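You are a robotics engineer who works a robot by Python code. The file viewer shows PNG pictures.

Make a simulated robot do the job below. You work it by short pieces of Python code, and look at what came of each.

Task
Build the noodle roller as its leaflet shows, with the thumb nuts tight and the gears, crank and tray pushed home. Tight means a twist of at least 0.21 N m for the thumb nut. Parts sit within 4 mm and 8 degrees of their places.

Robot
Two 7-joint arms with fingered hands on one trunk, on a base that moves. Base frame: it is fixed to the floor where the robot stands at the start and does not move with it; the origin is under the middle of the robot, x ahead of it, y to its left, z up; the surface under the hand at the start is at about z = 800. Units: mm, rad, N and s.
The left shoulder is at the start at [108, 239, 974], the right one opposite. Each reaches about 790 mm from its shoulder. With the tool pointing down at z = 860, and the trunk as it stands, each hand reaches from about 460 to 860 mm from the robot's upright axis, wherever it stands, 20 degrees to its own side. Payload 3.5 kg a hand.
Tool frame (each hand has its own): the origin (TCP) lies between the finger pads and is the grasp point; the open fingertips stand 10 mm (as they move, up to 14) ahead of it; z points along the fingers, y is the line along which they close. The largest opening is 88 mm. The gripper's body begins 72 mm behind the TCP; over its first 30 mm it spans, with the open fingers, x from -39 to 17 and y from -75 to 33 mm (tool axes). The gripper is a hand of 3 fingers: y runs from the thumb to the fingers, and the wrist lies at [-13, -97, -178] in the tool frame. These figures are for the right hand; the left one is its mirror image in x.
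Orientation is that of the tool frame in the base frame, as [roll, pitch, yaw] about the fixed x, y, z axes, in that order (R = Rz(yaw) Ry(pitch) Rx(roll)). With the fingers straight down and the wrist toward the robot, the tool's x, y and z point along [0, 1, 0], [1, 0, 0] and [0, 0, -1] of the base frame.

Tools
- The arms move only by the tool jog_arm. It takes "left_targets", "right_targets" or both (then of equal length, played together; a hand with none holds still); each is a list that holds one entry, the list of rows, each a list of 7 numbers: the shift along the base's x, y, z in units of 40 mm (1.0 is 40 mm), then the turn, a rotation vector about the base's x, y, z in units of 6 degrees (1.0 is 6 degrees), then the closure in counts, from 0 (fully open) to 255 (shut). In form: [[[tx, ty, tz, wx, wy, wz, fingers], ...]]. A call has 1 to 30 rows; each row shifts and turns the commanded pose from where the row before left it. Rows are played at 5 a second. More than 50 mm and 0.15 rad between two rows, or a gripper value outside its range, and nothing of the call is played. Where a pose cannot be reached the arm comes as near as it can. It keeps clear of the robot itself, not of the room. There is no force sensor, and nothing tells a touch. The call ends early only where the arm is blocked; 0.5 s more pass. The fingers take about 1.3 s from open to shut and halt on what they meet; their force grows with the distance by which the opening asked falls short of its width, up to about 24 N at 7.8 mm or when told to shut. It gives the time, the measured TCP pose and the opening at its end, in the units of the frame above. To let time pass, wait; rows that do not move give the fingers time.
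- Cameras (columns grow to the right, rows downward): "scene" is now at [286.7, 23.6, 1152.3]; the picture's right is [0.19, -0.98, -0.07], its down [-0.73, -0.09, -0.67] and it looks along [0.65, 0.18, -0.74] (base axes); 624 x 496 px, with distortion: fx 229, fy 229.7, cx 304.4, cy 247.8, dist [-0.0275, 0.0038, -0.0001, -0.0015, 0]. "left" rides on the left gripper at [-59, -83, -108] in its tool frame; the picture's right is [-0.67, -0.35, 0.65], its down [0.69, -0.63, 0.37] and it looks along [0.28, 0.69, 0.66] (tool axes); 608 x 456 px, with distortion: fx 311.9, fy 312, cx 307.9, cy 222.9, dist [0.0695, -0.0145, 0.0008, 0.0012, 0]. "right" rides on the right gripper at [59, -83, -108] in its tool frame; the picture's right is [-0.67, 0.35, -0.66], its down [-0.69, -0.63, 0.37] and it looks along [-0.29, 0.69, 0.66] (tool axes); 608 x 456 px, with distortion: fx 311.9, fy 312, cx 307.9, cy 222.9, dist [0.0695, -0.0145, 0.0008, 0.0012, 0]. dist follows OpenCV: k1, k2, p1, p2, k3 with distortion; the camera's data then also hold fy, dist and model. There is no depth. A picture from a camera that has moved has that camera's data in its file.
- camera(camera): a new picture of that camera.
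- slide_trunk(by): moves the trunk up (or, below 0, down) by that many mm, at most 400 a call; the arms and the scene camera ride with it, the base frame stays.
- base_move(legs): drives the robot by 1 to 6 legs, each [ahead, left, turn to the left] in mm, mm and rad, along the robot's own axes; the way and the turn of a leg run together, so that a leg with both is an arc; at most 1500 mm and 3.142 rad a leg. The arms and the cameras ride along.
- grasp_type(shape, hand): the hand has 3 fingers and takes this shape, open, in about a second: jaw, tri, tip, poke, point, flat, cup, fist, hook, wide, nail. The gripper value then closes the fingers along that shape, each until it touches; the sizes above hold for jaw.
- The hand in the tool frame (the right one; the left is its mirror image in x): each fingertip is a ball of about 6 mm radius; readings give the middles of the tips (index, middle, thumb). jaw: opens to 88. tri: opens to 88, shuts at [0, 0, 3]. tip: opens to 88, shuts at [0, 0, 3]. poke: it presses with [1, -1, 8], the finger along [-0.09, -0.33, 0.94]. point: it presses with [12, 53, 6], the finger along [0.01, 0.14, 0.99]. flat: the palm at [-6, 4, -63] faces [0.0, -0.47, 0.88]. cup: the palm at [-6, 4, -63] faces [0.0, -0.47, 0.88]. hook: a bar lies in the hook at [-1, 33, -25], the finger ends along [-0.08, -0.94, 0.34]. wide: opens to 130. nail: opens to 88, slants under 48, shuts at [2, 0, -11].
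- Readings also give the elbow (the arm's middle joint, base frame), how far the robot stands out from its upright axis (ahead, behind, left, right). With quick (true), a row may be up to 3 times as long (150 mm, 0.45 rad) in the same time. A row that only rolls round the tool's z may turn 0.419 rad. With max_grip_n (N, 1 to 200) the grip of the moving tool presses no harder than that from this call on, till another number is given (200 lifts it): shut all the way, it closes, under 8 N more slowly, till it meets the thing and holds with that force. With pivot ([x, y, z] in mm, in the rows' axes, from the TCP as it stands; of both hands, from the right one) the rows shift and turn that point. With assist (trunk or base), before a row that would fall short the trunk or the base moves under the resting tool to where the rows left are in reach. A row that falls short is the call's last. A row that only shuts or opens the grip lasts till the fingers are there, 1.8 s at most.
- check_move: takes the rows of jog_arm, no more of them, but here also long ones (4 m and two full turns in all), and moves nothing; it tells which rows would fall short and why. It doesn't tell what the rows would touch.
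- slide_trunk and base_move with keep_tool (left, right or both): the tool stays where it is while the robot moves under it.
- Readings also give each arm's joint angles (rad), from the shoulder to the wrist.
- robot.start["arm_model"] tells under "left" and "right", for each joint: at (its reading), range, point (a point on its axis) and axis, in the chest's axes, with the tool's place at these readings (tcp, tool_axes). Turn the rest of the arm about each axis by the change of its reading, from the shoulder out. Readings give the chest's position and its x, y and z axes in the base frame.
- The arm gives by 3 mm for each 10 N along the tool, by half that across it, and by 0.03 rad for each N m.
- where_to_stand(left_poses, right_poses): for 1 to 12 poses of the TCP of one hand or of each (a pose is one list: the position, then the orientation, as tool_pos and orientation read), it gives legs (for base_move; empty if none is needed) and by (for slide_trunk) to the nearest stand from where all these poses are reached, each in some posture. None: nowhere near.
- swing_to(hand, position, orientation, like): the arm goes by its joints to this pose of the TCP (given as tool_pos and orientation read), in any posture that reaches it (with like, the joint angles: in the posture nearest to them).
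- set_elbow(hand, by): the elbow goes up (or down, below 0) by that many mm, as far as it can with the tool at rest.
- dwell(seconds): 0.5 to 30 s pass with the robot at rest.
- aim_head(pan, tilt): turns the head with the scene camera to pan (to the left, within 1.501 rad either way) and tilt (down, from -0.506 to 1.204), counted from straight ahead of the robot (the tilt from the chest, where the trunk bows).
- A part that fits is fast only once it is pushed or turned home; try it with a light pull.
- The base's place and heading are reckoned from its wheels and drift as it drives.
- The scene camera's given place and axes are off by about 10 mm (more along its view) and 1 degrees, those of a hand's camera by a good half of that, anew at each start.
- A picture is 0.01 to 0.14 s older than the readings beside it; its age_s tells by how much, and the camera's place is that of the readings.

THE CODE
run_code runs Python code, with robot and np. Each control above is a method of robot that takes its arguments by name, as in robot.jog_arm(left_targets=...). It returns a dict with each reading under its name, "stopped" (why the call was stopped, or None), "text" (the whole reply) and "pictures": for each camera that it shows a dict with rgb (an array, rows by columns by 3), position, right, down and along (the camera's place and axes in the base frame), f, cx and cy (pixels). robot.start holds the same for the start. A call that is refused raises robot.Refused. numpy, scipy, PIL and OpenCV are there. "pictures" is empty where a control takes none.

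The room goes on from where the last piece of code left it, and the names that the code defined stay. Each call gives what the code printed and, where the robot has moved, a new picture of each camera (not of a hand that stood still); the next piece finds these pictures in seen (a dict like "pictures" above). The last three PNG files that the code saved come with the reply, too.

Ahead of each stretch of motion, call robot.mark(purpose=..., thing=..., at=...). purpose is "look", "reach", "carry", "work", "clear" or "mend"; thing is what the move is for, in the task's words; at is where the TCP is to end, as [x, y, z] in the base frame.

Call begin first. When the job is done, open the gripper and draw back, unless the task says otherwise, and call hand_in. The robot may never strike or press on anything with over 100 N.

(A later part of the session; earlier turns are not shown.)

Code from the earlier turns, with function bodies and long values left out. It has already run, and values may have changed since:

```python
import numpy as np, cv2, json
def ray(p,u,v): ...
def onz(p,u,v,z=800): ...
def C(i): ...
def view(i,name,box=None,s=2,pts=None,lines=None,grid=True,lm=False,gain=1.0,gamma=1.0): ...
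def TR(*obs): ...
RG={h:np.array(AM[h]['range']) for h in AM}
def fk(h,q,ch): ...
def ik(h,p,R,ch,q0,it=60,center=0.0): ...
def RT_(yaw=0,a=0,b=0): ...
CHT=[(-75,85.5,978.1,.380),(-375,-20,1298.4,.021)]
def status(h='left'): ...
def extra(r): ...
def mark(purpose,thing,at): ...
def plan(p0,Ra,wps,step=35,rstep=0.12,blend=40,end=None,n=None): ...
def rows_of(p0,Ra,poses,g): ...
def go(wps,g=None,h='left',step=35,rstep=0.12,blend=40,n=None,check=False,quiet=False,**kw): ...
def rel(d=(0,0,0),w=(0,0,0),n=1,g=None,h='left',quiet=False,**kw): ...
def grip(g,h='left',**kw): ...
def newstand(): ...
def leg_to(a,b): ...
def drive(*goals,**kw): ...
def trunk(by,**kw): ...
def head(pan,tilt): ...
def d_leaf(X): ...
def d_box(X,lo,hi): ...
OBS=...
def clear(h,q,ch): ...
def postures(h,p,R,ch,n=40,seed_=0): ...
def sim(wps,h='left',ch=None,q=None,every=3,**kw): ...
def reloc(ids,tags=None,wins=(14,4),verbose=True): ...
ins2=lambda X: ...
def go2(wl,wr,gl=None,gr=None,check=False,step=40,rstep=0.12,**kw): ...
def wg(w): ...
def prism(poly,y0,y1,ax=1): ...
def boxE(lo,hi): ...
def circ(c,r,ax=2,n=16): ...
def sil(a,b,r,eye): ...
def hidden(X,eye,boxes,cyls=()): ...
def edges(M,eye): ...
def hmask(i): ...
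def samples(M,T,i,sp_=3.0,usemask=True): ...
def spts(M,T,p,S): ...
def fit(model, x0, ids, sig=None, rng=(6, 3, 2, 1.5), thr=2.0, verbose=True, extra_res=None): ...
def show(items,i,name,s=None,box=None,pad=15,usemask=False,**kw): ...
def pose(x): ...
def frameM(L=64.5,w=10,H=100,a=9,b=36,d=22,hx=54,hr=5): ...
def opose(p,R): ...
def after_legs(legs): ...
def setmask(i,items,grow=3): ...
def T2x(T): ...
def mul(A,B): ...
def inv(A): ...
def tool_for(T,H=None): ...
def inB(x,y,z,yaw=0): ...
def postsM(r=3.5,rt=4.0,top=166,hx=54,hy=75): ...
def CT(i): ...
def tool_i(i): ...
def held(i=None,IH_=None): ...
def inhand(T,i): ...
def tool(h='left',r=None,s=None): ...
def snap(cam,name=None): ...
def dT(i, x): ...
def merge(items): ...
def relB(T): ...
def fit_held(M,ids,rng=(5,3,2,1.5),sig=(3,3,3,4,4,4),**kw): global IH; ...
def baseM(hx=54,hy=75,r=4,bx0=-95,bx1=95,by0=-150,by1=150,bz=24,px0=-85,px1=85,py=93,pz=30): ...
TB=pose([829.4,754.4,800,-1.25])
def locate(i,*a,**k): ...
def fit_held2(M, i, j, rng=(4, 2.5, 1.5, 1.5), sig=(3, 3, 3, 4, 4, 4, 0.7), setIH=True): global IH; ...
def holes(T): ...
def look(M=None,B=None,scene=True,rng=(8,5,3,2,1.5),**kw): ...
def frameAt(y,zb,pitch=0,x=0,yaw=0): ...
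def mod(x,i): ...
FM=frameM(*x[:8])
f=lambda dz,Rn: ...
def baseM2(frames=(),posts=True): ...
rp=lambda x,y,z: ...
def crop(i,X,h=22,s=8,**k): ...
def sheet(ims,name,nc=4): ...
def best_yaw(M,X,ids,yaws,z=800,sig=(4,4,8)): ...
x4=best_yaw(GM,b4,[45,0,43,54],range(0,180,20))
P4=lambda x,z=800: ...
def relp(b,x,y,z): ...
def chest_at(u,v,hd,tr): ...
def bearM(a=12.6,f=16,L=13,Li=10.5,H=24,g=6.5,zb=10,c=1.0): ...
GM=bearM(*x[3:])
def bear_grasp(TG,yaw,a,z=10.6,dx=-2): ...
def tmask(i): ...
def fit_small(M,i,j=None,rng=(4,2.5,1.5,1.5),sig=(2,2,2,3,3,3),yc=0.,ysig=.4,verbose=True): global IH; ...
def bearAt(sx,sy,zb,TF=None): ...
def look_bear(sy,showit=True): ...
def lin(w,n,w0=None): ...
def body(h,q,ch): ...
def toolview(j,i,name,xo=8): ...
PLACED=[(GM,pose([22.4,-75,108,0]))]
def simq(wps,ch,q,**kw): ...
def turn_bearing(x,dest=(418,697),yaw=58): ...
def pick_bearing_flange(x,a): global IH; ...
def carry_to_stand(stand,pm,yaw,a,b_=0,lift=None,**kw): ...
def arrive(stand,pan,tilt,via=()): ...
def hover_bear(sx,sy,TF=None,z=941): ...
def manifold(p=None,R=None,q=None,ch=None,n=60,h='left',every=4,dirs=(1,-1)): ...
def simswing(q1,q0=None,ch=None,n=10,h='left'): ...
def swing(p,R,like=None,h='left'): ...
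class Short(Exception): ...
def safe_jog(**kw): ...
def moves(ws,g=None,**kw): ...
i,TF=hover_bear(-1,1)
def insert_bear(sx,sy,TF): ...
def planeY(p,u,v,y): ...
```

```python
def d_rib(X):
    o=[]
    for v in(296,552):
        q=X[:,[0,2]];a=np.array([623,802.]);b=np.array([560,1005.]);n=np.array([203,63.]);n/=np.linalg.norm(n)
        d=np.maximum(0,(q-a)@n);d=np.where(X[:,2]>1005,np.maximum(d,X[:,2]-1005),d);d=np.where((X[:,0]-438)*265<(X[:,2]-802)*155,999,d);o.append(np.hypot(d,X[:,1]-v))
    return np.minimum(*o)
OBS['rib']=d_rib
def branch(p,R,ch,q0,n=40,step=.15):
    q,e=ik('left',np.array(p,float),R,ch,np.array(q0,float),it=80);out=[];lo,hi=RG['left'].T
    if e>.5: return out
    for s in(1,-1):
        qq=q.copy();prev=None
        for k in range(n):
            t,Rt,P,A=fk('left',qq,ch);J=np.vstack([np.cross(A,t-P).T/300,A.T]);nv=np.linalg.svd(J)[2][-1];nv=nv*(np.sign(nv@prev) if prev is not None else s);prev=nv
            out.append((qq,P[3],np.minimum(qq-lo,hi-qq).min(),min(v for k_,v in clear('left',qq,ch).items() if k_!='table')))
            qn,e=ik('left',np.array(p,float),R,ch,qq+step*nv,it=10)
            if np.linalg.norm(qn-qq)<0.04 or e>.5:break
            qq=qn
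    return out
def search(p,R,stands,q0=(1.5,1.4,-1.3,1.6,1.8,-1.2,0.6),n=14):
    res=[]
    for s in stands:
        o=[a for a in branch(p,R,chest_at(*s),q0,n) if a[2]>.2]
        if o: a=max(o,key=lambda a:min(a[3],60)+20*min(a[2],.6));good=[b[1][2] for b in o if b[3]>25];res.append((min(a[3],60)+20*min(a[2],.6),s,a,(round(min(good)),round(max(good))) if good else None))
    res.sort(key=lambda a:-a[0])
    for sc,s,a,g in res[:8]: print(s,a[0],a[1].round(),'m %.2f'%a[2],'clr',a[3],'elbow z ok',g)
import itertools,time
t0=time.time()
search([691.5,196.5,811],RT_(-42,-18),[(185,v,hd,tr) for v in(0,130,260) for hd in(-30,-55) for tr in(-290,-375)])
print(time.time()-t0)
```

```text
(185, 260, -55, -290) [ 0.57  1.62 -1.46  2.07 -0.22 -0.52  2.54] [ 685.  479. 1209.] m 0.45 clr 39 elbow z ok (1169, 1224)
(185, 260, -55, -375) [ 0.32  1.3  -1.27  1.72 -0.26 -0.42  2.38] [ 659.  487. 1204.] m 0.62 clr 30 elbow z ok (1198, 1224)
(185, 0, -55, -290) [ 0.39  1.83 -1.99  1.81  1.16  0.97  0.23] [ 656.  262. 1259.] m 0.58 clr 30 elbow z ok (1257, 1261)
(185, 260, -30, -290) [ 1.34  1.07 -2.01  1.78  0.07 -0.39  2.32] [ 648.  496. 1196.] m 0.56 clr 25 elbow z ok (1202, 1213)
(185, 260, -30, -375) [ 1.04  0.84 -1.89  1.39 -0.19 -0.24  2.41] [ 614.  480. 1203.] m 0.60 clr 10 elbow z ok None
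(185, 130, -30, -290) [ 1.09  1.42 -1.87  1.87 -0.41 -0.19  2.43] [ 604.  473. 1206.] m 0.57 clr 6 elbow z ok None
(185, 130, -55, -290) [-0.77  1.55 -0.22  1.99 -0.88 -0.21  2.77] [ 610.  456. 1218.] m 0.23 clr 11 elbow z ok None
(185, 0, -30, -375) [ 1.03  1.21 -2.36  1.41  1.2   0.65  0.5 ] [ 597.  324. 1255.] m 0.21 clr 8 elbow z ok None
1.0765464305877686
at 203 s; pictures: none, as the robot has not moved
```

```python
ST_=[(190,v,hd,tr) for v in(200,330,460,590) for hd in(-30,-50,-70) for tr in(-173,-250,-330)]
for n,p,R,q0 in [('b4 a-25',[691.5,196.5,811],RT_(-42,-25),(0.6,1.6,-1.4,2,-.2,-.5,2.5)),('rollF',[763,343,830],RT_(-3,0),(1.5,1.2,-1.5,1.6,1.2,-1.2,1.8)),('rollF b+20',[763,343,830],RT_(-3,0,20),(1.5,1.2,-1.5,1.6,1.2,-1.2,1.8)),('rollB',[840,338,830],RT_(-3,0),(1.5,1.2,-1.5,1.6,1.2,-1.2,1.8)),('strap',[909,394,812],RT_(2,0),(1.5,1.2,-1.5,1.6,1.2,-1.2,1.8)),('nut4',[678,345,811],RT_(-100,0),(1.5,1.2,-1.5,1.6,1.8,-1.0,0)),('nut2',[688,476,811],RT_(-100,0),(1.5,1.2,-1.5,1.6,1.8,-1.0,0))]:
    print(n);search(p,R,ST_,q0)
print(RT_(0,0,20)@[13,-97,-178])
```

```text
b4 a-25
(190, 330, -50, -330) [ 0.7   1.26 -1.47  1.75 -0.07 -0.39  2.35] [ 680.  525. 1173.] m 0.65 clr 44 elbow z ok (1130, 1196)
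(190, 330, -70, -330) [-0.34  1.34 -0.53  1.9  -0.19 -0.39  2.32] [ 681.  525. 1174.] m 0.62 clr 44 elbow z ok (1138, 1197)
(190, 460, -50, -250) [ 1.33  1.16 -1.83  1.8   0.35 -0.54  2.39] [ 716.  537. 1158.] m 0.61 clr 44 elbow z ok (1130, 1191)
(190, 460, -50, -330) [ 0.98  0.95 -1.6   1.47  0.31 -0.42  2.17] [ 682.  543. 1155.] m 0.83 clr 44 elbow z ok (1121, 1189)
(190, 460, -70, -330) [ 0.39  1.31 -1.13  1.75  0.09 -0.53  2.37] [ 714.  533. 1163.] m 0.63 clr 44 elbow z ok (1112, 1190)
(190, 590, -70, -330) [ 0.9   1.06 -1.53  1.38  0.32 -0.47  2.36] [ 699.  536. 1161.] m 0.64 clr 44 elbow z ok (1106, 1190)
(190, 590, -70, -250) [ 1.2   1.32 -1.71  1.73  0.43 -0.59  2.46] [ 728.  534. 1158.] m 0.54 clr 44 elbow z ok (1132, 1182)
(190, 590, -50, -250) [ 1.54  0.75 -2.    1.35  0.63 -0.39  2.32] [ 679.  541. 1158.] m 0.57 clr 43 elbow z ok (1140, 1182)
rollF
(190, 590, -70, -330) [ 0.55  1.17 -1.01  1.66  0.98 -1.59  2.49] [ 708.  611. 1144.] m 0.52 clr 48 elbow z ok (1115, 1242)
(190, 590, -70, -250) [ 1.02  1.48 -1.44  1.95  1.2  -1.56  2.66] [ 737.  588. 1170.] m 0.34 clr 51 elbow z ok (1140, 1231)
(190, 460, -50, -250) [ 1.23  1.34 -1.65  2.02  1.08 -1.5   2.57] [ 715.  593. 1171.] m 0.43 clr 48 elbow z ok (1135, 1237)
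(190, 590, -50, -250) [ 1.43  0.97 -1.71  1.62  1.28 -1.5   2.51] [ 705.  603. 1158.] m 0.49 clr 46 elbow z ok (1143, 1236)
(190, 460, -70, -330) [-0.05  1.3  -0.57  1.95  0.79 -1.52  2.44] [ 696.  606. 1155.] m 0.56 clr 44 elbow z ok (1123, 1229)
(190, 460, -70, -250) [-0.13  1.67 -0.44  2.2   0.98 -1.48  2.6 ] [ 720.  584. 1181.] m 0.31 clr 48 elbow z ok (1168, 1234)
(190, 460, -50, -330) [ 0.82  1.11 -1.35  1.73  0.9  -1.46  2.42] [ 685.  603. 1161.] m 0.58 clr 41 elbow z ok (1133, 1254)
(190, 460, -30, -173) [ 1.96  0.93 -2.05  1.89  1.35 -1.31  2.47] [ 678.  587. 1184.] m 0.51 clr 38 elbow z ok (1169, 1227)
rollF b+20
(190, 200, -30, -330) [ 1.05  1.3  -1.69  1.61  1.3  -0.8   1.54] [ 612.  525. 1230.] m 0.87 clr 61 elbow z ok (1178, 1281)
(190, 200, -50, -330) [ 0.85  1.7  -1.85  1.82  0.93 -0.51  1.9 ] [ 661.  467. 1286.] m 0.69 clr 85 elbow z ok (1219, 1297)
(190, 330, -30, -250) [ 1.39  1.22 -1.69  1.76  1.48 -1.14  1.82] [ 657.  589. 1181.] m 0.75 clr 61 elbow z ok (1142, 1253)
(190, 330, -30, -330) [ 1.14  1.   -1.63  1.47  1.37 -1.03  1.72] [ 638.  570. 1198.] m 0.94 clr 64 elbow z ok (1158, 1265)
(190, 330, -50, -330) [ 0.97  1.47 -1.72  1.78  1.16 -0.84  1.99] [ 688.  538. 1249.] m 0.73 clr 90 elbow z ok (1150, 1283)
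(190, 330, -70, -330) [-0.47  1.71 -0.51  1.91  0.96 -0.7   2.13] [ 702.  502. 1277.] m 0.60 clr 95 elbow z ok (1277, 1308)
(190, 460, -30, -250) [ 1.61  0.82 -1.87  1.45  1.67 -1.11  1.87] [ 669.  590. 1186.] m 0.69 clr 64 elbow z ok (1143, 1243)
(190, 460, -30, -330) [ 1.33  0.61 -1.8   1.1   1.6  -1.02  1.71] [ 636.  572. 1194.] m 0.77 clr 62 elbow z ok (1145, 1240)
rollB
(190, 200, -30, -250) [ 1.4   1.47 -1.94  1.78  0.82 -0.8   2.  ] [ 625.  524. 1208.] m 0.63 clr 60 elbow z ok (1158, 1240)
(190, 200, -30, -330) [ 1.06  1.23 -1.76  1.49  0.7  -0.72  2.  ] [ 620.  507. 1218.] m 0.81 clr 60 elbow z ok (1169, 1261)
(190, 200, -50, -330) [ 0.5   1.63 -1.44  1.72  0.41 -0.7   2.36] [ 657.  477. 1253.] m 0.64 clr 83 elbow z ok (1182, 1280)
(190, 330, -30, -250) [ 1.44  1.16 -1.82  1.67  1.02 -1.06  2.09] [ 662.  570. 1180.] m 0.75 clr 60 elbow z ok (1142, 1237)
(190, 330, -30, -330) [ 1.19  0.93 -1.76  1.35  0.9  -0.92  2.03] [ 641.  547. 1196.] m 0.80 clr 64 elbow z ok (1146, 1246)
(190, 330, -50, -330) [ 0.93  1.4  -1.71  1.68  0.71 -0.94  2.35] [ 690.  528. 1231.] m 0.65 clr 93 elbow z ok (1142, 1271)
(190, 460, -50, -250) [ 1.4   1.32 -1.84  1.74  1.09 -1.18  2.33] [ 716.  575. 1192.] m 0.67 clr 65 elbow z ok (1136, 1233)
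(190, 460, -50, -330) [ 1.07  1.1  -1.67  1.44  0.96 -1.1   2.26] [ 696.  566. 1198.] m 0.74 clr 92 elbow z ok (1123, 1255)
strap
(190, 200, -30, -250) [ 1.12  1.41 -1.62  1.42  1.03 -0.65  1.6 ] [ 624.  530. 1167.] m 0.94 clr 31 elbow z ok (1150, 1209)
(190, 200, -30, -330) [ 0.99  1.12 -1.71  1.05  0.98 -0.47  1.59] [ 621.  489. 1187.] m 0.85 clr 31 elbow z ok (1153, 1217)
(190, 200, -50, -250) [ 0.89  1.83 -1.81  1.6   0.53 -0.39  2.2 ] [ 662.  465. 1227.] m 0.74 clr 31 elbow z ok (1195, 1235)
(190, 200, -50, -330) [ 0.7   1.53 -1.76  1.33  0.36 -0.37  2.4 ] [ 671.  451. 1236.] m 0.60 clr 31 elbow z ok (1161, 1245)
(190, 330, -30, -250) [ 1.3   1.15 -1.7   1.37  1.08 -0.89  1.82] [ 658.  582. 1154.] m 0.86 clr 31 elbow z ok (1143, 1203)
(190, 330, -30, -330) [ 1.08  0.87 -1.65  0.96  1.03 -0.71  1.68] [ 633.  545. 1165.] m 0.92 clr 31 elbow z ok (1146, 1208)
(190, 330, -50, -250) [ 1.02  1.66 -1.68  1.66  0.88 -0.77  2.09] [ 688.  555. 1201.] m 0.85 clr 31 elbow z ok (1142, 1229)
(190, 330, -50, -330) [ 0.88  1.37 -1.73  1.36  0.76 -0.66  2.18] [ 689.  528. 1218.] m 0.82 clr 31 elbow z ok (1140, 1243)
nut4
(190, 200, -70, -250) [ 0.11  1.96 -1.91  1.91  0.76  1.15 -0.48] [ 705.  330. 1255.] m 0.61 clr 61 elbow z ok (1254, 1256)
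(190, 200, -70, -330) [ 0.1   1.71 -1.88  1.72  0.89  1.03 -0.46] [ 708.  357. 1265.] m 0.69 clr 61 elbow z ok (1255, 1273)
(190, 460, -50, -330) [ 0.91  1.27 -1.65  1.7   1.82 -0.15 -0.56] [ 692.  630. 1202.] m 0.82 clr 61 elbow z ok (1131, 1220)
(190, 460, -70, -330) [ 0.    1.56 -0.93  1.88  0.29 -0.01  0.85] [ 712.  604. 1224.] m 0.64 clr 61 elbow z ok (1201, 1227)
(190, 590, -50, -250) [ 1.47  1.14 -1.93  1.71  1.59 -0.21  0.05] [ 715.  650. 1182.] m 0.64 clr 61 elbow z ok (1092, 1214)
(190, 590, -50, -330) [ 1.    0.94 -1.53  1.38  1.76 -0.37 -0.32] [ 683.  667. 1160.] m 1.04 clr 61 elbow z ok (1097, 1207)
(190, 590, -70, -330) [ 0.71  1.38 -1.47  1.69  0.93 -0.12  0.48] [ 725.  627. 1205.] m 0.82 clr 61 elbow z ok (1087, 1224)
(190, 590, -70, -250) [ 1.3   1.63 -2.    1.97  0.2  -0.11  1.34] [ 735.  613. 1216.] m 0.54 clr 61 elbow z ok (1130, 1222)
nut2
(190, 200, -70, -250) [-0.28  1.71 -1.87  1.48  0.6   1.65 -0.66] [ 703.  368. 1193.] m 0.70 clr 37 elbow z ok (1175, 1216)
(190, 200, -70, -330) [-0.16  1.51 -1.96  1.3   0.71  1.51 -0.56] [ 691.  393. 1214.] m 0.61 clr 37 elbow z ok (1196, 1242)
(190, 330, -70, -250) [ 0.08  1.95 -1.87  1.87  0.74  1.16 -0.45] [ 705.  460. 1254.] m 0.61 clr 37 elbow z ok (1253, 1255)
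(190, 330, -70, -330) [ 0.1   1.7  -1.87  1.68  0.86  1.04 -0.42] [ 709.  487. 1264.] m 0.69 clr 37 elbow z ok (1255, 1272)
(190, 460, -30, -250) [ 1.    1.37 -1.41  1.84  2.1  -0.58 -0.78] [ 622.  790. 1146.] m 0.67 clr 37 elbow z ok (1027, 1198)
(190, 460, -30, -330) [ 0.87  1.13 -1.46  1.53  2.24 -0.54 -1.06] [ 610.  764. 1171.] m 0.63 clr 37 elbow z ok (1117, 1199)
(190, 460, -50, -330) [ 0.15  1.46 -0.92  1.76  2.24 -0.36 -1.17] [ 642.  753. 1197.] m 0.62 clr 37 elbow z ok (1108, 1220)
(190, 590, -30, -173) [ 1.35  1.21 -1.4   1.89  1.86 -0.73 -0.18] [ 675.  837. 1083.] m 0.62 clr 37 elbow z ok (988, 1190)
[-30.27  13.   200.44]
at 203 s; pictures: none, as the robot has not moved
```

```python
import inspect
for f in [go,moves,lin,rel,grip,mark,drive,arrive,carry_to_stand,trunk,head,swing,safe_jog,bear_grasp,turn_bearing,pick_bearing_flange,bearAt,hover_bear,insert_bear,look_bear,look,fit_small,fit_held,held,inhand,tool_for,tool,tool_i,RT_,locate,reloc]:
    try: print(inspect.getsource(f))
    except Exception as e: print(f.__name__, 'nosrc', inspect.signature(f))
print(status())
```

```text
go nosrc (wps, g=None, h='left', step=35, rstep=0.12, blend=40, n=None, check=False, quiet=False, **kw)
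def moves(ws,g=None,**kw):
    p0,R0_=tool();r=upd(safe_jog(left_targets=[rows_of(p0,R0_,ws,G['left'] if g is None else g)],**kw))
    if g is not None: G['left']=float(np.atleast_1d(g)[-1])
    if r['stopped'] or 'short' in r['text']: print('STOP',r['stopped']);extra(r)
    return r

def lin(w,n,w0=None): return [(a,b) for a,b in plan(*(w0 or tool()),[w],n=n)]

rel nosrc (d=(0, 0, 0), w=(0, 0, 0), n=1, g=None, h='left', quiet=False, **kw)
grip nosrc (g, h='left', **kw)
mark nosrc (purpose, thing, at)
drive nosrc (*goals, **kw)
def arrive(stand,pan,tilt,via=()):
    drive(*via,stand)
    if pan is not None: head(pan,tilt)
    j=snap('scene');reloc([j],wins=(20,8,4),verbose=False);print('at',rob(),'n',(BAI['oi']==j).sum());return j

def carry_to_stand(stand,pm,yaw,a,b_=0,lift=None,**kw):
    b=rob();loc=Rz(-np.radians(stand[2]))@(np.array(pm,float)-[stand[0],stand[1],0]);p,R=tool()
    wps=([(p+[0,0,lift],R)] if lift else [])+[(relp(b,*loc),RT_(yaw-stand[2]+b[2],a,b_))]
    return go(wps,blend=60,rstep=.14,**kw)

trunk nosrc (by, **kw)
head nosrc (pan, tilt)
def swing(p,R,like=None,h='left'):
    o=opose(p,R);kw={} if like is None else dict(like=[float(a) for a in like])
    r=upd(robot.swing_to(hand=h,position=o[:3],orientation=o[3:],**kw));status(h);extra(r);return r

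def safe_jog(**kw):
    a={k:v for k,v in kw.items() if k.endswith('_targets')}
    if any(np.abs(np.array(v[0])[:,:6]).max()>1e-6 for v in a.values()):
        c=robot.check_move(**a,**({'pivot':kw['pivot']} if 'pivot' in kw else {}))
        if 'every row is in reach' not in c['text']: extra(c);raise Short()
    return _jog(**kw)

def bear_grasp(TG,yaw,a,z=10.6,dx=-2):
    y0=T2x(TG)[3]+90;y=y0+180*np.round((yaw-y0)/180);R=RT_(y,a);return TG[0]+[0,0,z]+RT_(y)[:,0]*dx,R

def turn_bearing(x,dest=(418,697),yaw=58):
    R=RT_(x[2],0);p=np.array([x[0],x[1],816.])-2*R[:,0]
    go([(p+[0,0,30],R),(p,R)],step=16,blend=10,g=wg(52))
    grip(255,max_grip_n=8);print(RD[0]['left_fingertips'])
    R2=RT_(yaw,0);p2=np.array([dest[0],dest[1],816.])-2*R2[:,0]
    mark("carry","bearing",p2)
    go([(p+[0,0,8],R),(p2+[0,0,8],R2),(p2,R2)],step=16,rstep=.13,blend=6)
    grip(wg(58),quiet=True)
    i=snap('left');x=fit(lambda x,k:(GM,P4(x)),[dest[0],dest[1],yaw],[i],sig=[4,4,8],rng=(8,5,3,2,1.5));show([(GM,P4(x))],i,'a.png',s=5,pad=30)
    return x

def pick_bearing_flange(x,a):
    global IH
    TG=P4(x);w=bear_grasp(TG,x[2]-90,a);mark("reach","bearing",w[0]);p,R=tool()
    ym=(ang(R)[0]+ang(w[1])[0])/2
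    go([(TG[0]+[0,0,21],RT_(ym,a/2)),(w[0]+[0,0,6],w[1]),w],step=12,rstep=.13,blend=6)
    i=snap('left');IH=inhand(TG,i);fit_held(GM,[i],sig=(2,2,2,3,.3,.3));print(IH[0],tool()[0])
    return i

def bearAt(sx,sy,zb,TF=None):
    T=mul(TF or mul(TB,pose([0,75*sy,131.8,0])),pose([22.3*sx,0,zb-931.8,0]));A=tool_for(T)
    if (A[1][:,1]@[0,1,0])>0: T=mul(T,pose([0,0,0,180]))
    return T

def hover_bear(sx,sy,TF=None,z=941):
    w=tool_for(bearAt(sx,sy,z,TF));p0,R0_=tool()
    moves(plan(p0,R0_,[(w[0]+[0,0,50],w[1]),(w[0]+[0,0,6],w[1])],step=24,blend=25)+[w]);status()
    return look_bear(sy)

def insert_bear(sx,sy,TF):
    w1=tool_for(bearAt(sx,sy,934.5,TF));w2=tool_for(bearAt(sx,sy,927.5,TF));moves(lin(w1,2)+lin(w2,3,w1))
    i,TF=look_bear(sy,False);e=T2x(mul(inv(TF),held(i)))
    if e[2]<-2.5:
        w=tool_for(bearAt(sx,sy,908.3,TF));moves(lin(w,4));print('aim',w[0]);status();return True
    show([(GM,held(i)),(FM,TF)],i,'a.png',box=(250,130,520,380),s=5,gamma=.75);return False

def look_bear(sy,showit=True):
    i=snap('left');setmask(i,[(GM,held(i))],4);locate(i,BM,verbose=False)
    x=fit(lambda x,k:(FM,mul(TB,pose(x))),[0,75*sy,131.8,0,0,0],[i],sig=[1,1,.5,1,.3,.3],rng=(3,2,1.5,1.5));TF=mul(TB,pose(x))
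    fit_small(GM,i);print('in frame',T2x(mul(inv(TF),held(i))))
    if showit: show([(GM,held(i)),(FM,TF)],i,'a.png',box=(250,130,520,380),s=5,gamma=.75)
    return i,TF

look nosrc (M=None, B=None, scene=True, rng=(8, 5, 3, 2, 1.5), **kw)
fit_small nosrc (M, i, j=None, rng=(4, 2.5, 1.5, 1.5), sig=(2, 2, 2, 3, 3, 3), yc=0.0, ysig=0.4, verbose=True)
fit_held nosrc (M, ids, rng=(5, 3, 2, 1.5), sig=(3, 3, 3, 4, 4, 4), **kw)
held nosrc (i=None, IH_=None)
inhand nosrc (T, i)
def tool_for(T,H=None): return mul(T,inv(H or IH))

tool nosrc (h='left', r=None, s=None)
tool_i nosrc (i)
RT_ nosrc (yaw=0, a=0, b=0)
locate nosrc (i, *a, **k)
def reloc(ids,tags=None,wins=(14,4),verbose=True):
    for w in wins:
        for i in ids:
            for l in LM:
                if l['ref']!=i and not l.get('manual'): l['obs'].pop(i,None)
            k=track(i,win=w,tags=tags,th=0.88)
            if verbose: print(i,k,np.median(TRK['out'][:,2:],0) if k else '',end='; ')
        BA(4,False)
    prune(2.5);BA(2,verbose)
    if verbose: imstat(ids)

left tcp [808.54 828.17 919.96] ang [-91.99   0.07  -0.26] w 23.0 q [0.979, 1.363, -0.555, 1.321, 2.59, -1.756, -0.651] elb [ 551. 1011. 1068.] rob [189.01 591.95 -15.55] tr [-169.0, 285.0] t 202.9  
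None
at 203 s; pictures: none, as the robot has not moved
```

```python
p,R=tool()
mark("clear","bearing",p+[0,0,85])
grip(wg(42))
rel((0,0,85),n=3)
PLACED.append((GM,pose([-22.4,75,108,0])))
BM=merge([(baseM2((-1,1)),pose([0,0,0,0]))]+PLACED)
i=snap('left');locate(i,BM)
show([(BM,TB)],i,'a.png',s=2.5,gamma=.75)
print(x4)
import subprocess
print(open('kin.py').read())
```

```text
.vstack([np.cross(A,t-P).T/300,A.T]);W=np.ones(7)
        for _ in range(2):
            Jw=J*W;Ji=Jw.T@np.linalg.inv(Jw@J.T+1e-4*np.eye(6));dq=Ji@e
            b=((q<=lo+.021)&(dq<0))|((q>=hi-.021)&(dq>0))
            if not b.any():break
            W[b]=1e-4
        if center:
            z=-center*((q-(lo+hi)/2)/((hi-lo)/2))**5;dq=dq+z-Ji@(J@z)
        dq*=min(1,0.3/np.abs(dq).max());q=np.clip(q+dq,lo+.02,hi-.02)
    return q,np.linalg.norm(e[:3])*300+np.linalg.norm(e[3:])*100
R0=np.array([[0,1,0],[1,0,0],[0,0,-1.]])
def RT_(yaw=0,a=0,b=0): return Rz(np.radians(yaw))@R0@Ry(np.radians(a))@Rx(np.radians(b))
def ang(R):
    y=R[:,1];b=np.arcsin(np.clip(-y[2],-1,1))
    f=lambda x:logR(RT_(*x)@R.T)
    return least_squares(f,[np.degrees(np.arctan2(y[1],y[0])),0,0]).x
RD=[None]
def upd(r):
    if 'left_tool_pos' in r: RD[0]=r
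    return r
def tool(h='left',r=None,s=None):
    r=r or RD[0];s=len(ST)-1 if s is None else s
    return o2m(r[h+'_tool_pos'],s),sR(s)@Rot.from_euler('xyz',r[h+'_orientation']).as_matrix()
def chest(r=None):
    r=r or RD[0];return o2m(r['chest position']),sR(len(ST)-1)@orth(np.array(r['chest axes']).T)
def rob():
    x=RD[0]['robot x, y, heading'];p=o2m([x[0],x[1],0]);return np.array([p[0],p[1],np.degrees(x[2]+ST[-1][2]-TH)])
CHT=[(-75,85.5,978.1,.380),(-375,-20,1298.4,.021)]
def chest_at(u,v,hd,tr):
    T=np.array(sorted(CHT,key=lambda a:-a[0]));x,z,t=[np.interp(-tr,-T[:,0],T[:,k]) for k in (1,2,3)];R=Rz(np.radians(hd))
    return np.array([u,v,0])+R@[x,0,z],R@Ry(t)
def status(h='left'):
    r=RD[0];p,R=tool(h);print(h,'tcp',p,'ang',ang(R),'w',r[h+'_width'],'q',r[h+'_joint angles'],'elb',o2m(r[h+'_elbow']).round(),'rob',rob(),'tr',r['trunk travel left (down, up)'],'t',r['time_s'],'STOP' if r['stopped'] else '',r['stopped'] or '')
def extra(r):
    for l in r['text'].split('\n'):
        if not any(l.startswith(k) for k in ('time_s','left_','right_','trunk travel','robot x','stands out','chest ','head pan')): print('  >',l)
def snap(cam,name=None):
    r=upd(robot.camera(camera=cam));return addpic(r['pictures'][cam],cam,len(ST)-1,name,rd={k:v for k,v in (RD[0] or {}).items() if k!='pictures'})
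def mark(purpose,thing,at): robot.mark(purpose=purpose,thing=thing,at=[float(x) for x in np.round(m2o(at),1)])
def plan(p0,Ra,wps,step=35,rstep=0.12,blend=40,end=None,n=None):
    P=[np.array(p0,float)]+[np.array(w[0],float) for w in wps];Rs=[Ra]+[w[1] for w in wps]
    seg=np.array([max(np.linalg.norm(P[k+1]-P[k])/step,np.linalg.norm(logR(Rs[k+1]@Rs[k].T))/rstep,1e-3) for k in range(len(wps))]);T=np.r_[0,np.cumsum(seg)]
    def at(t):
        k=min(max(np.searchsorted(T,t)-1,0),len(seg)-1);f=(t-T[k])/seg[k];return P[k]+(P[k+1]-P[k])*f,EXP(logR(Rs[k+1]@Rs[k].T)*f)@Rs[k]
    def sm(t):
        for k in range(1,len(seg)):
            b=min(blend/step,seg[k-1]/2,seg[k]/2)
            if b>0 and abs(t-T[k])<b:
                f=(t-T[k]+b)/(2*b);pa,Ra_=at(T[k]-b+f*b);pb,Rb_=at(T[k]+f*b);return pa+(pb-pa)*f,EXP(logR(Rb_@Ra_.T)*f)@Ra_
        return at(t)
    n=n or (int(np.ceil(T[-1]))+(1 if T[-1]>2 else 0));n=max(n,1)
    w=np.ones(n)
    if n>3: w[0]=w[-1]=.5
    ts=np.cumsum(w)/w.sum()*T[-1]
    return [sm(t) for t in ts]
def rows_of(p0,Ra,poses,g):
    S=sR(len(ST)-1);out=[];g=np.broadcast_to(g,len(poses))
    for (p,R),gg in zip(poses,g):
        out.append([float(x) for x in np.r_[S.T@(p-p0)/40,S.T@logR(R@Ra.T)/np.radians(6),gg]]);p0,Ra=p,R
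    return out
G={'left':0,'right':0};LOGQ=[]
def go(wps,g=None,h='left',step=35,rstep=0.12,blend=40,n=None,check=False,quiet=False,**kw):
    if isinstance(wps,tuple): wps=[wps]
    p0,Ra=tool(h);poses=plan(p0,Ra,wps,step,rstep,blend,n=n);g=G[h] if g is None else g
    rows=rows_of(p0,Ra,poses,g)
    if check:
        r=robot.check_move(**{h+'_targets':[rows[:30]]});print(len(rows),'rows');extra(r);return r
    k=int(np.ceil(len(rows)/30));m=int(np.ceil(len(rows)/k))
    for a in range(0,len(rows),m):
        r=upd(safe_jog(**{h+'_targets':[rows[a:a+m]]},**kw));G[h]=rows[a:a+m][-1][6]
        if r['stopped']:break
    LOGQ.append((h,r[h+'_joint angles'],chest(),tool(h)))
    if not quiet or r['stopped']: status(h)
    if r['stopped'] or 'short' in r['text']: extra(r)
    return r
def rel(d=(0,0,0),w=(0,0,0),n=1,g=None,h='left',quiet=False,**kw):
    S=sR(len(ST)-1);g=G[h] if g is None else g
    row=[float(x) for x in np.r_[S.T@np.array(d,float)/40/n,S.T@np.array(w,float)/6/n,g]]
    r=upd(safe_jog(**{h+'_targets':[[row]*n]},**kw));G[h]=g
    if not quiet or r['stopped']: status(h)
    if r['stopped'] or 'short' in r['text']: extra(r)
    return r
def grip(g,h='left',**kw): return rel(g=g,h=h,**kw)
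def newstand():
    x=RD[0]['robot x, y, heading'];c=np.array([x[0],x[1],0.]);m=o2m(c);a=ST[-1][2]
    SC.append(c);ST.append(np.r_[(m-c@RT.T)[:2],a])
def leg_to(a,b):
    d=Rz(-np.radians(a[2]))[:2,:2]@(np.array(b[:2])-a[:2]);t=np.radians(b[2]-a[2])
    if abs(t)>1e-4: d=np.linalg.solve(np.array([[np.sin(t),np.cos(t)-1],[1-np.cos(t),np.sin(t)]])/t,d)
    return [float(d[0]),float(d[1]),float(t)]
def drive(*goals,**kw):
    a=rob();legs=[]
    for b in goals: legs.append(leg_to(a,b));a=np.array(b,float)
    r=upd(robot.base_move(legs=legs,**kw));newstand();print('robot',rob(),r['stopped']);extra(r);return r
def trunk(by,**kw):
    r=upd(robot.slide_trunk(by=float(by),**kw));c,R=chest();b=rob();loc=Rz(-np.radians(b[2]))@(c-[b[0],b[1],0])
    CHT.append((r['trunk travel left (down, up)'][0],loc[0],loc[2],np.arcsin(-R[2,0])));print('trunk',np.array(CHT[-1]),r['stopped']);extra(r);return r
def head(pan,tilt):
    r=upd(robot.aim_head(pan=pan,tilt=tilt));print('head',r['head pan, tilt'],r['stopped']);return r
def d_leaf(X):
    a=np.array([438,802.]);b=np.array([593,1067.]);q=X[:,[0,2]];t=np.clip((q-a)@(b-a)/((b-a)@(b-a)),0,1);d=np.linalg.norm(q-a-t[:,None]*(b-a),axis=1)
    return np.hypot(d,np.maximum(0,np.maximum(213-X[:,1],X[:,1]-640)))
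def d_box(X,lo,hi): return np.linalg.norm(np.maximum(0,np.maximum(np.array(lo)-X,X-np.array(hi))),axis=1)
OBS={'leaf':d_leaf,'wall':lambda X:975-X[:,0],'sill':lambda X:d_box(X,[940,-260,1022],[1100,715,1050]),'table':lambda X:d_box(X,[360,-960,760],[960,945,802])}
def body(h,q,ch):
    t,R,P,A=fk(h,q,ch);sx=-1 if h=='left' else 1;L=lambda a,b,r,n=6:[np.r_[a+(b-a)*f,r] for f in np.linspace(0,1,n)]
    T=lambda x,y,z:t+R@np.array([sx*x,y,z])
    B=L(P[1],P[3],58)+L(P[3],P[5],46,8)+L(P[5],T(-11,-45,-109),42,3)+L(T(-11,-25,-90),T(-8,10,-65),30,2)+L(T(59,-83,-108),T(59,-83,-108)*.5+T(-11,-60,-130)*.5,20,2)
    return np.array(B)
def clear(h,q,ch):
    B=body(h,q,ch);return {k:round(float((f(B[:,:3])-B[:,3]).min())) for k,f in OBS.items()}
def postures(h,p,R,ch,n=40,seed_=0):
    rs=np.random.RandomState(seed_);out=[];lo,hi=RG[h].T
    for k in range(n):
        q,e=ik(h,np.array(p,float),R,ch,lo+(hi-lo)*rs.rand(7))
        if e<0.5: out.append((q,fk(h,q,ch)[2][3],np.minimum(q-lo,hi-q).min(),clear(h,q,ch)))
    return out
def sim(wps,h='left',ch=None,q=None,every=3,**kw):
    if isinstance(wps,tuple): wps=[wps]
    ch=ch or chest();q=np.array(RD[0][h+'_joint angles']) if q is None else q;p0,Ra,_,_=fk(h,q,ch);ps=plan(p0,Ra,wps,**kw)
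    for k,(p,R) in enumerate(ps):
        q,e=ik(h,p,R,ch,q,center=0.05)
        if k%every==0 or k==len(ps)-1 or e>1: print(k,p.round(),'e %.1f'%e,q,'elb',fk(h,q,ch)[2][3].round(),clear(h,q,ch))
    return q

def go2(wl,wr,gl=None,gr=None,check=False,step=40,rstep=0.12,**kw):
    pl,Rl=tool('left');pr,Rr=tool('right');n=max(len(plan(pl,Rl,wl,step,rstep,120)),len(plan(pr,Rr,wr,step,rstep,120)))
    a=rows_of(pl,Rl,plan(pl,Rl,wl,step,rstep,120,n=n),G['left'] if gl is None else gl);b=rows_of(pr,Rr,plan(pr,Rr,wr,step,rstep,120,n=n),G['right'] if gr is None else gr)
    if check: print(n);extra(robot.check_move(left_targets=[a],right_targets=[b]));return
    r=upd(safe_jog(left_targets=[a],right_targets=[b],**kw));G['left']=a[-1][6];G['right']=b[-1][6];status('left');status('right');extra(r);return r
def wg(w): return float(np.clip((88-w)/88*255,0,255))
at 205 s; pictures: scene, left, a.png
```

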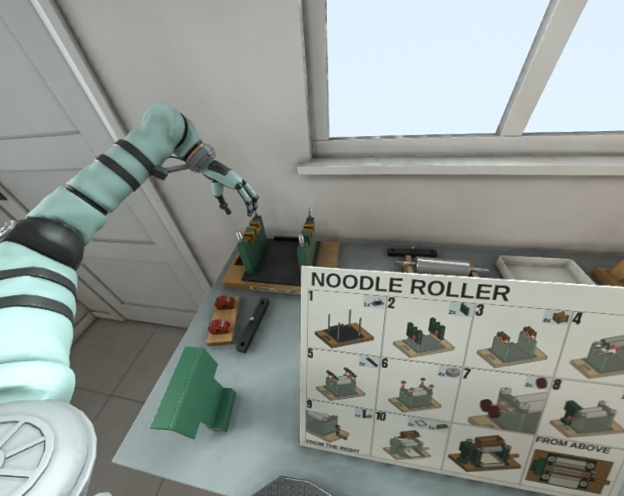

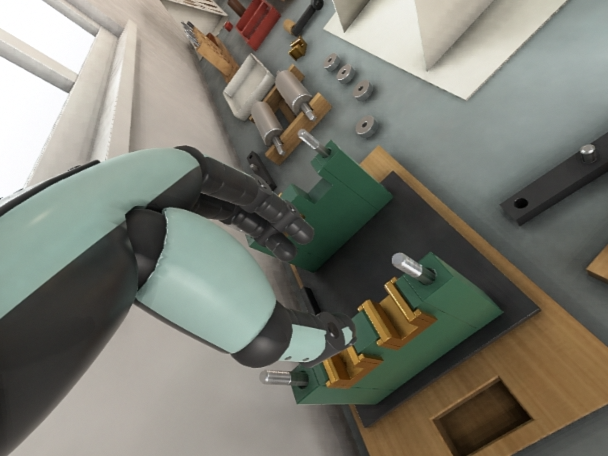

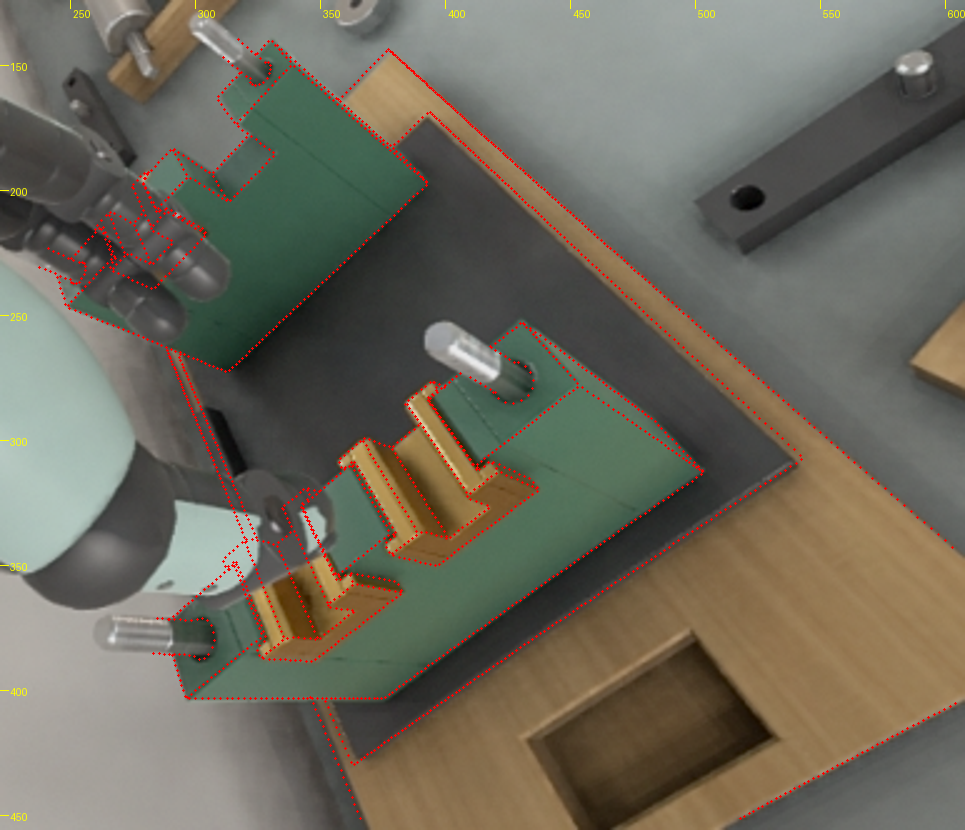

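```python
iP=i
for uv in [(432.4,419.6),(498.8,376.4),(533.2,419.2)]:
    X=onz(C(i),*uv,826.6);print(X,inv(TB)[0]+inv(TB)[1]@X)
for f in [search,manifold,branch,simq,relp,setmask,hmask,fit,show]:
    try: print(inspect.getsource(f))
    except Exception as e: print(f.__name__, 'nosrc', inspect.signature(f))
print(x4,RG['left'],sorted(CHT))
```

```text
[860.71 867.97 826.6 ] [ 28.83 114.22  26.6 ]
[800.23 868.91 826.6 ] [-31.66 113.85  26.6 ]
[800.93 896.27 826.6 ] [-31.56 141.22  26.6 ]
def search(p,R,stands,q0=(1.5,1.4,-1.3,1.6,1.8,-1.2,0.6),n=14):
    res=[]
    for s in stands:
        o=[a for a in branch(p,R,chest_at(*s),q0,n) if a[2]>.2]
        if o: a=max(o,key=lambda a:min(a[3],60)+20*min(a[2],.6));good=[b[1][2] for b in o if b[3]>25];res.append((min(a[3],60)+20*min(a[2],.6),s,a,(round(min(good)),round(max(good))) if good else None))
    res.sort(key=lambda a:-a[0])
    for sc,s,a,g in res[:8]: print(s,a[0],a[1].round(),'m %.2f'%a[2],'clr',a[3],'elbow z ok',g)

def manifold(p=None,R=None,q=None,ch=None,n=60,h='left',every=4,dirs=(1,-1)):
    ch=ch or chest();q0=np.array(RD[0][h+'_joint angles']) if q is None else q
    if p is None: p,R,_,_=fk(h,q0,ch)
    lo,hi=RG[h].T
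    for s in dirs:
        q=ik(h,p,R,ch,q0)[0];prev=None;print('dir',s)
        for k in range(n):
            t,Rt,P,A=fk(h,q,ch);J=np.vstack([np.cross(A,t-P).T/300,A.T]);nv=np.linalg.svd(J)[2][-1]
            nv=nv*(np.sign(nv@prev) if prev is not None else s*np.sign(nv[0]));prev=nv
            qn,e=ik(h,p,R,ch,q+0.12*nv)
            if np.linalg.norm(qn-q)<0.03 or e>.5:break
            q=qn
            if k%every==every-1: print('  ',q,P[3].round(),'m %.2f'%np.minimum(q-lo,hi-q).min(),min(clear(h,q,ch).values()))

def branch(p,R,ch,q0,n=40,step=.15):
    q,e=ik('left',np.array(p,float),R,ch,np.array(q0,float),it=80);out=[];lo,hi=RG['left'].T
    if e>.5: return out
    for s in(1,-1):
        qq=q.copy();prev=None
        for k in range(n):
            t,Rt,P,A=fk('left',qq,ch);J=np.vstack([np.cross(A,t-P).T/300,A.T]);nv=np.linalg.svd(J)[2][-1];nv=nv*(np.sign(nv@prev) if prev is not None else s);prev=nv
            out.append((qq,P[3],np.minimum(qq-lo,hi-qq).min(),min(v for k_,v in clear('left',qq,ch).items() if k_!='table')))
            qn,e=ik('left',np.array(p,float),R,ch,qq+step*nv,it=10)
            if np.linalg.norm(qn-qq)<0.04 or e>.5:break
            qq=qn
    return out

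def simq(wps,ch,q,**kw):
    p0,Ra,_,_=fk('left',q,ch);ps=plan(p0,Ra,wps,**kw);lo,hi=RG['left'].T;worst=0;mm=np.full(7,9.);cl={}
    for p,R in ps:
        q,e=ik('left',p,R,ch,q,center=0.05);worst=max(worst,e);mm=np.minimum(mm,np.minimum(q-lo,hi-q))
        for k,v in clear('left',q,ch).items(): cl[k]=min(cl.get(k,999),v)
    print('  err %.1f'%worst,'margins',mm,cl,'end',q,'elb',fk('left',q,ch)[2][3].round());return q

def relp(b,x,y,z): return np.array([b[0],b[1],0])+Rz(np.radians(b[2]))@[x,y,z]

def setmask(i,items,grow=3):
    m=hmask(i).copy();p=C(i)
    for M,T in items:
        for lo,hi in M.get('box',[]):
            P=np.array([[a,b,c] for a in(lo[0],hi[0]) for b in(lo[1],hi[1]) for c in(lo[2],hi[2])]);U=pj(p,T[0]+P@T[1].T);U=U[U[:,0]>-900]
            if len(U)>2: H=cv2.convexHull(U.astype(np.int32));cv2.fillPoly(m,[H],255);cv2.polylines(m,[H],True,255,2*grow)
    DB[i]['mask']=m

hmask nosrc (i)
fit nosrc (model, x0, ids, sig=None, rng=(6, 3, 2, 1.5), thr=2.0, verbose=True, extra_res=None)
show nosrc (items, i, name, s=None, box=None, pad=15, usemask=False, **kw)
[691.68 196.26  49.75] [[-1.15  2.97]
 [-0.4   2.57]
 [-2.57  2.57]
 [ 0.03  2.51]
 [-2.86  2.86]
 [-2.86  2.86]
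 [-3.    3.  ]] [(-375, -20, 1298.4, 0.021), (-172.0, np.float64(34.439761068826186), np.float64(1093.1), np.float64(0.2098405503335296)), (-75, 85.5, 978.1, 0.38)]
at 205 s; pictures: none, as the robot has not moved
```

```python
def best(p,R,s,q0s=((1.3,1.16,-1.8,1.8,0.35,-0.54,2.39),(1.5,1.4,-1.3,1.6,1.8,-1.2,0.6)),n=14):
    o=[]
    for q0 in q0s: o+=[a for a in branch(p,R,chest_at(*s),q0,n) if a[2]>.12]
    if not o: return None
    return max(o,key=lambda a:min(a[3],60)+20*min(a[2],.6))
pB4=(np.array([691.7,196.3,810.6]),RT_(-40,-25))
TRF=mul(TB,pose([-22.3,-75,119,0]))
pRF=(TRF[0],RT_(-91,0))
tg={'b4':pB4,'b4a0':(pB4[0],RT_(-40,0)),'RF':pRF,'RFup':(pRF[0]+[0,0,90],pRF[1])}
import time;t0=time.time()
for s in [(190,v,h,tr) for v in (440,490,540,590) for h in (-35,-50,-62) for tr in (-250,-330)]:
    out=[]
    for k,(p,R) in tg.items():
        a=best(p,R,s,n=10);out.append('%s:'%k+('--' if a is None else 'c%d m%.2f e%d'%(a[3],a[2],a[1][2])))
    print(s,out)
print(time.time()-t0)
```

```text
(190, 440, -35, -250) ['b4:c44 m0.61 e1159', 'b4a0:c16 m0.90 e1123', 'RF:c87 m0.61 e1250', 'RFup:c103 m0.57 e1270']
(190, 440, -35, -330) ['b4:c23 m0.68 e1166', 'b4a0:c-5 m0.67 e1178', 'RF:c87 m0.85 e1276', 'RFup:c103 m0.71 e1326']
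(190, 440, -50, -250) ['b4:c44 m0.59 e1155', 'b4a0:c24 m0.63 e1166', 'RF:c87 m0.46 e1295', 'RFup:c103 m0.26 e1329']
(190, 440, -50, -330) ['b4:c45 m0.65 e1163', 'b4a0:c15 m0.94 e1147', 'RF:c87 m0.71 e1312', 'RFup:c103 m0.48 e1371']
(190, 440, -62, -250) ['b4:c45 m0.49 e1162', 'b4a0:c24 m0.45 e1197', 'RF:c87 m0.30 e1296', 'RFup:c103 m0.28 e1342']
(190, 440, -62, -330) ['b4:c45 m0.61 e1162', 'b4a0:c24 m0.75 e1138', 'RF:--', 'RFup:c103 m0.39 e1384']
(190, 490, -35, -250) ['b4:c37 m0.63 e1150', 'b4a0:c9 m0.91 e1119', 'RF:c87 m0.62 e1249', 'RFup:c103 m0.61 e1265']
(190, 490, -35, -330) ['b4:c11 m0.62 e1161', 'b4a0:c-19 m0.63 e1170', 'RF:c87 m0.78 e1280', 'RFup:c103 m0.64 e1329']
(190, 490, -50, -250) ['b4:c45 m0.55 e1159', 'b4a0:c24 m0.79 e1133', 'RF:c87 m0.44 e1298', 'RFup:c103 m0.26 e1320']
(190, 490, -50, -330) ['b4:c43 m0.69 e1160', 'b4a0:c10 m1.02 e1144', 'RF:c87 m0.70 e1316', 'RFup:c103 m0.48 e1372']
(190, 490, -62, -250) ['b4:c45 m0.47 e1162', 'b4a0:c24 m0.59 e1185', 'RF:c87 m0.33 e1309', 'RFup:c103 m0.19 e1362']
(190, 490, -62, -330) ['b4:c45 m0.60 e1161', 'b4a0:c23 m0.91 e1116', 'RF:--', 'RFup:c103 m0.36 e1398']
(190, 540, -35, -250) ['b4:c25 m0.61 e1142', 'b4a0:c-6 m0.79 e1113', 'RF:c87 m0.64 e1247', 'RFup:c103 m0.68 e1266']
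(190, 540, -35, -330) ['b4:c-16 m0.64 e1140', 'b4a0:c-34 m0.50 e1128', 'RF:c87 m0.69 e1282', 'RFup:c103 m0.67 e1326']
(190, 540, -50, -250) ['b4:c45 m0.59 e1157', 'b4a0:c21 m0.90 e1130', 'RF:c87 m0.46 e1290', 'RFup:c103 m0.29 e1310']
(190, 540, -50, -330) ['b4:c33 m0.64 e1165', 'b4a0:c-1 m0.88 e1154', 'RF:c87 m0.72 e1314', 'RFup:c103 m0.51 e1362']
(190, 540, -62, -250) ['b4:c45 m0.52 e1157', 'b4a0:c24 m0.76 e1158', 'RF:c87 m0.33 e1319', 'RFup:c103 m0.13 e1377']
(190, 540, -62, -330) ['b4:c45 m0.68 e1156', 'b4a0:c17 m1.07 e1140', 'RF:c87 m0.52 e1114', 'RFup:c103 m0.35 e1407']
(190, 590, -35, -250) ['b4:c2 m0.65 e1121', 'b4a0:c-32 m0.55 e1123', 'RF:c87 m0.66 e1244', 'RFup:c103 m0.61 e1270']
(190, 590, -35, -330) ['b4:--', 'b4a0:--', 'RF:c87 m0.61 e1284', 'RFup:c103 m0.71 e1323']
(190, 590, -50, -250) ['b4:c43 m0.56 e1158', 'b4a0:c11 m0.88 e1126', 'RF:c87 m0.51 e1277', 'RFup:c103 m0.35 e1298']
(190, 590, -50, -330) ['b4:c15 m0.62 e1159', 'b4a0:c-20 m0.74 e1155', 'RF:c87 m0.77 e1310', 'RFup:c103 m0.57 e1352']
(190, 590, -62, -250) ['b4:c45 m0.48 e1163', 'b4a0:c24 m0.96 e1125', 'RF:c87 m0.33 e1326', 'RFup:--']
(190, 590, -62, -330) ['b4:c43 m0.65 e1161', 'b4a0:c7 m1.12 e1137', 'RF:c87 m0.59 e1343', 'RFup:c103 m0.35 e1403']
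7.166904449462891
at 205 s; pictures: none, as the robot has not moved
```

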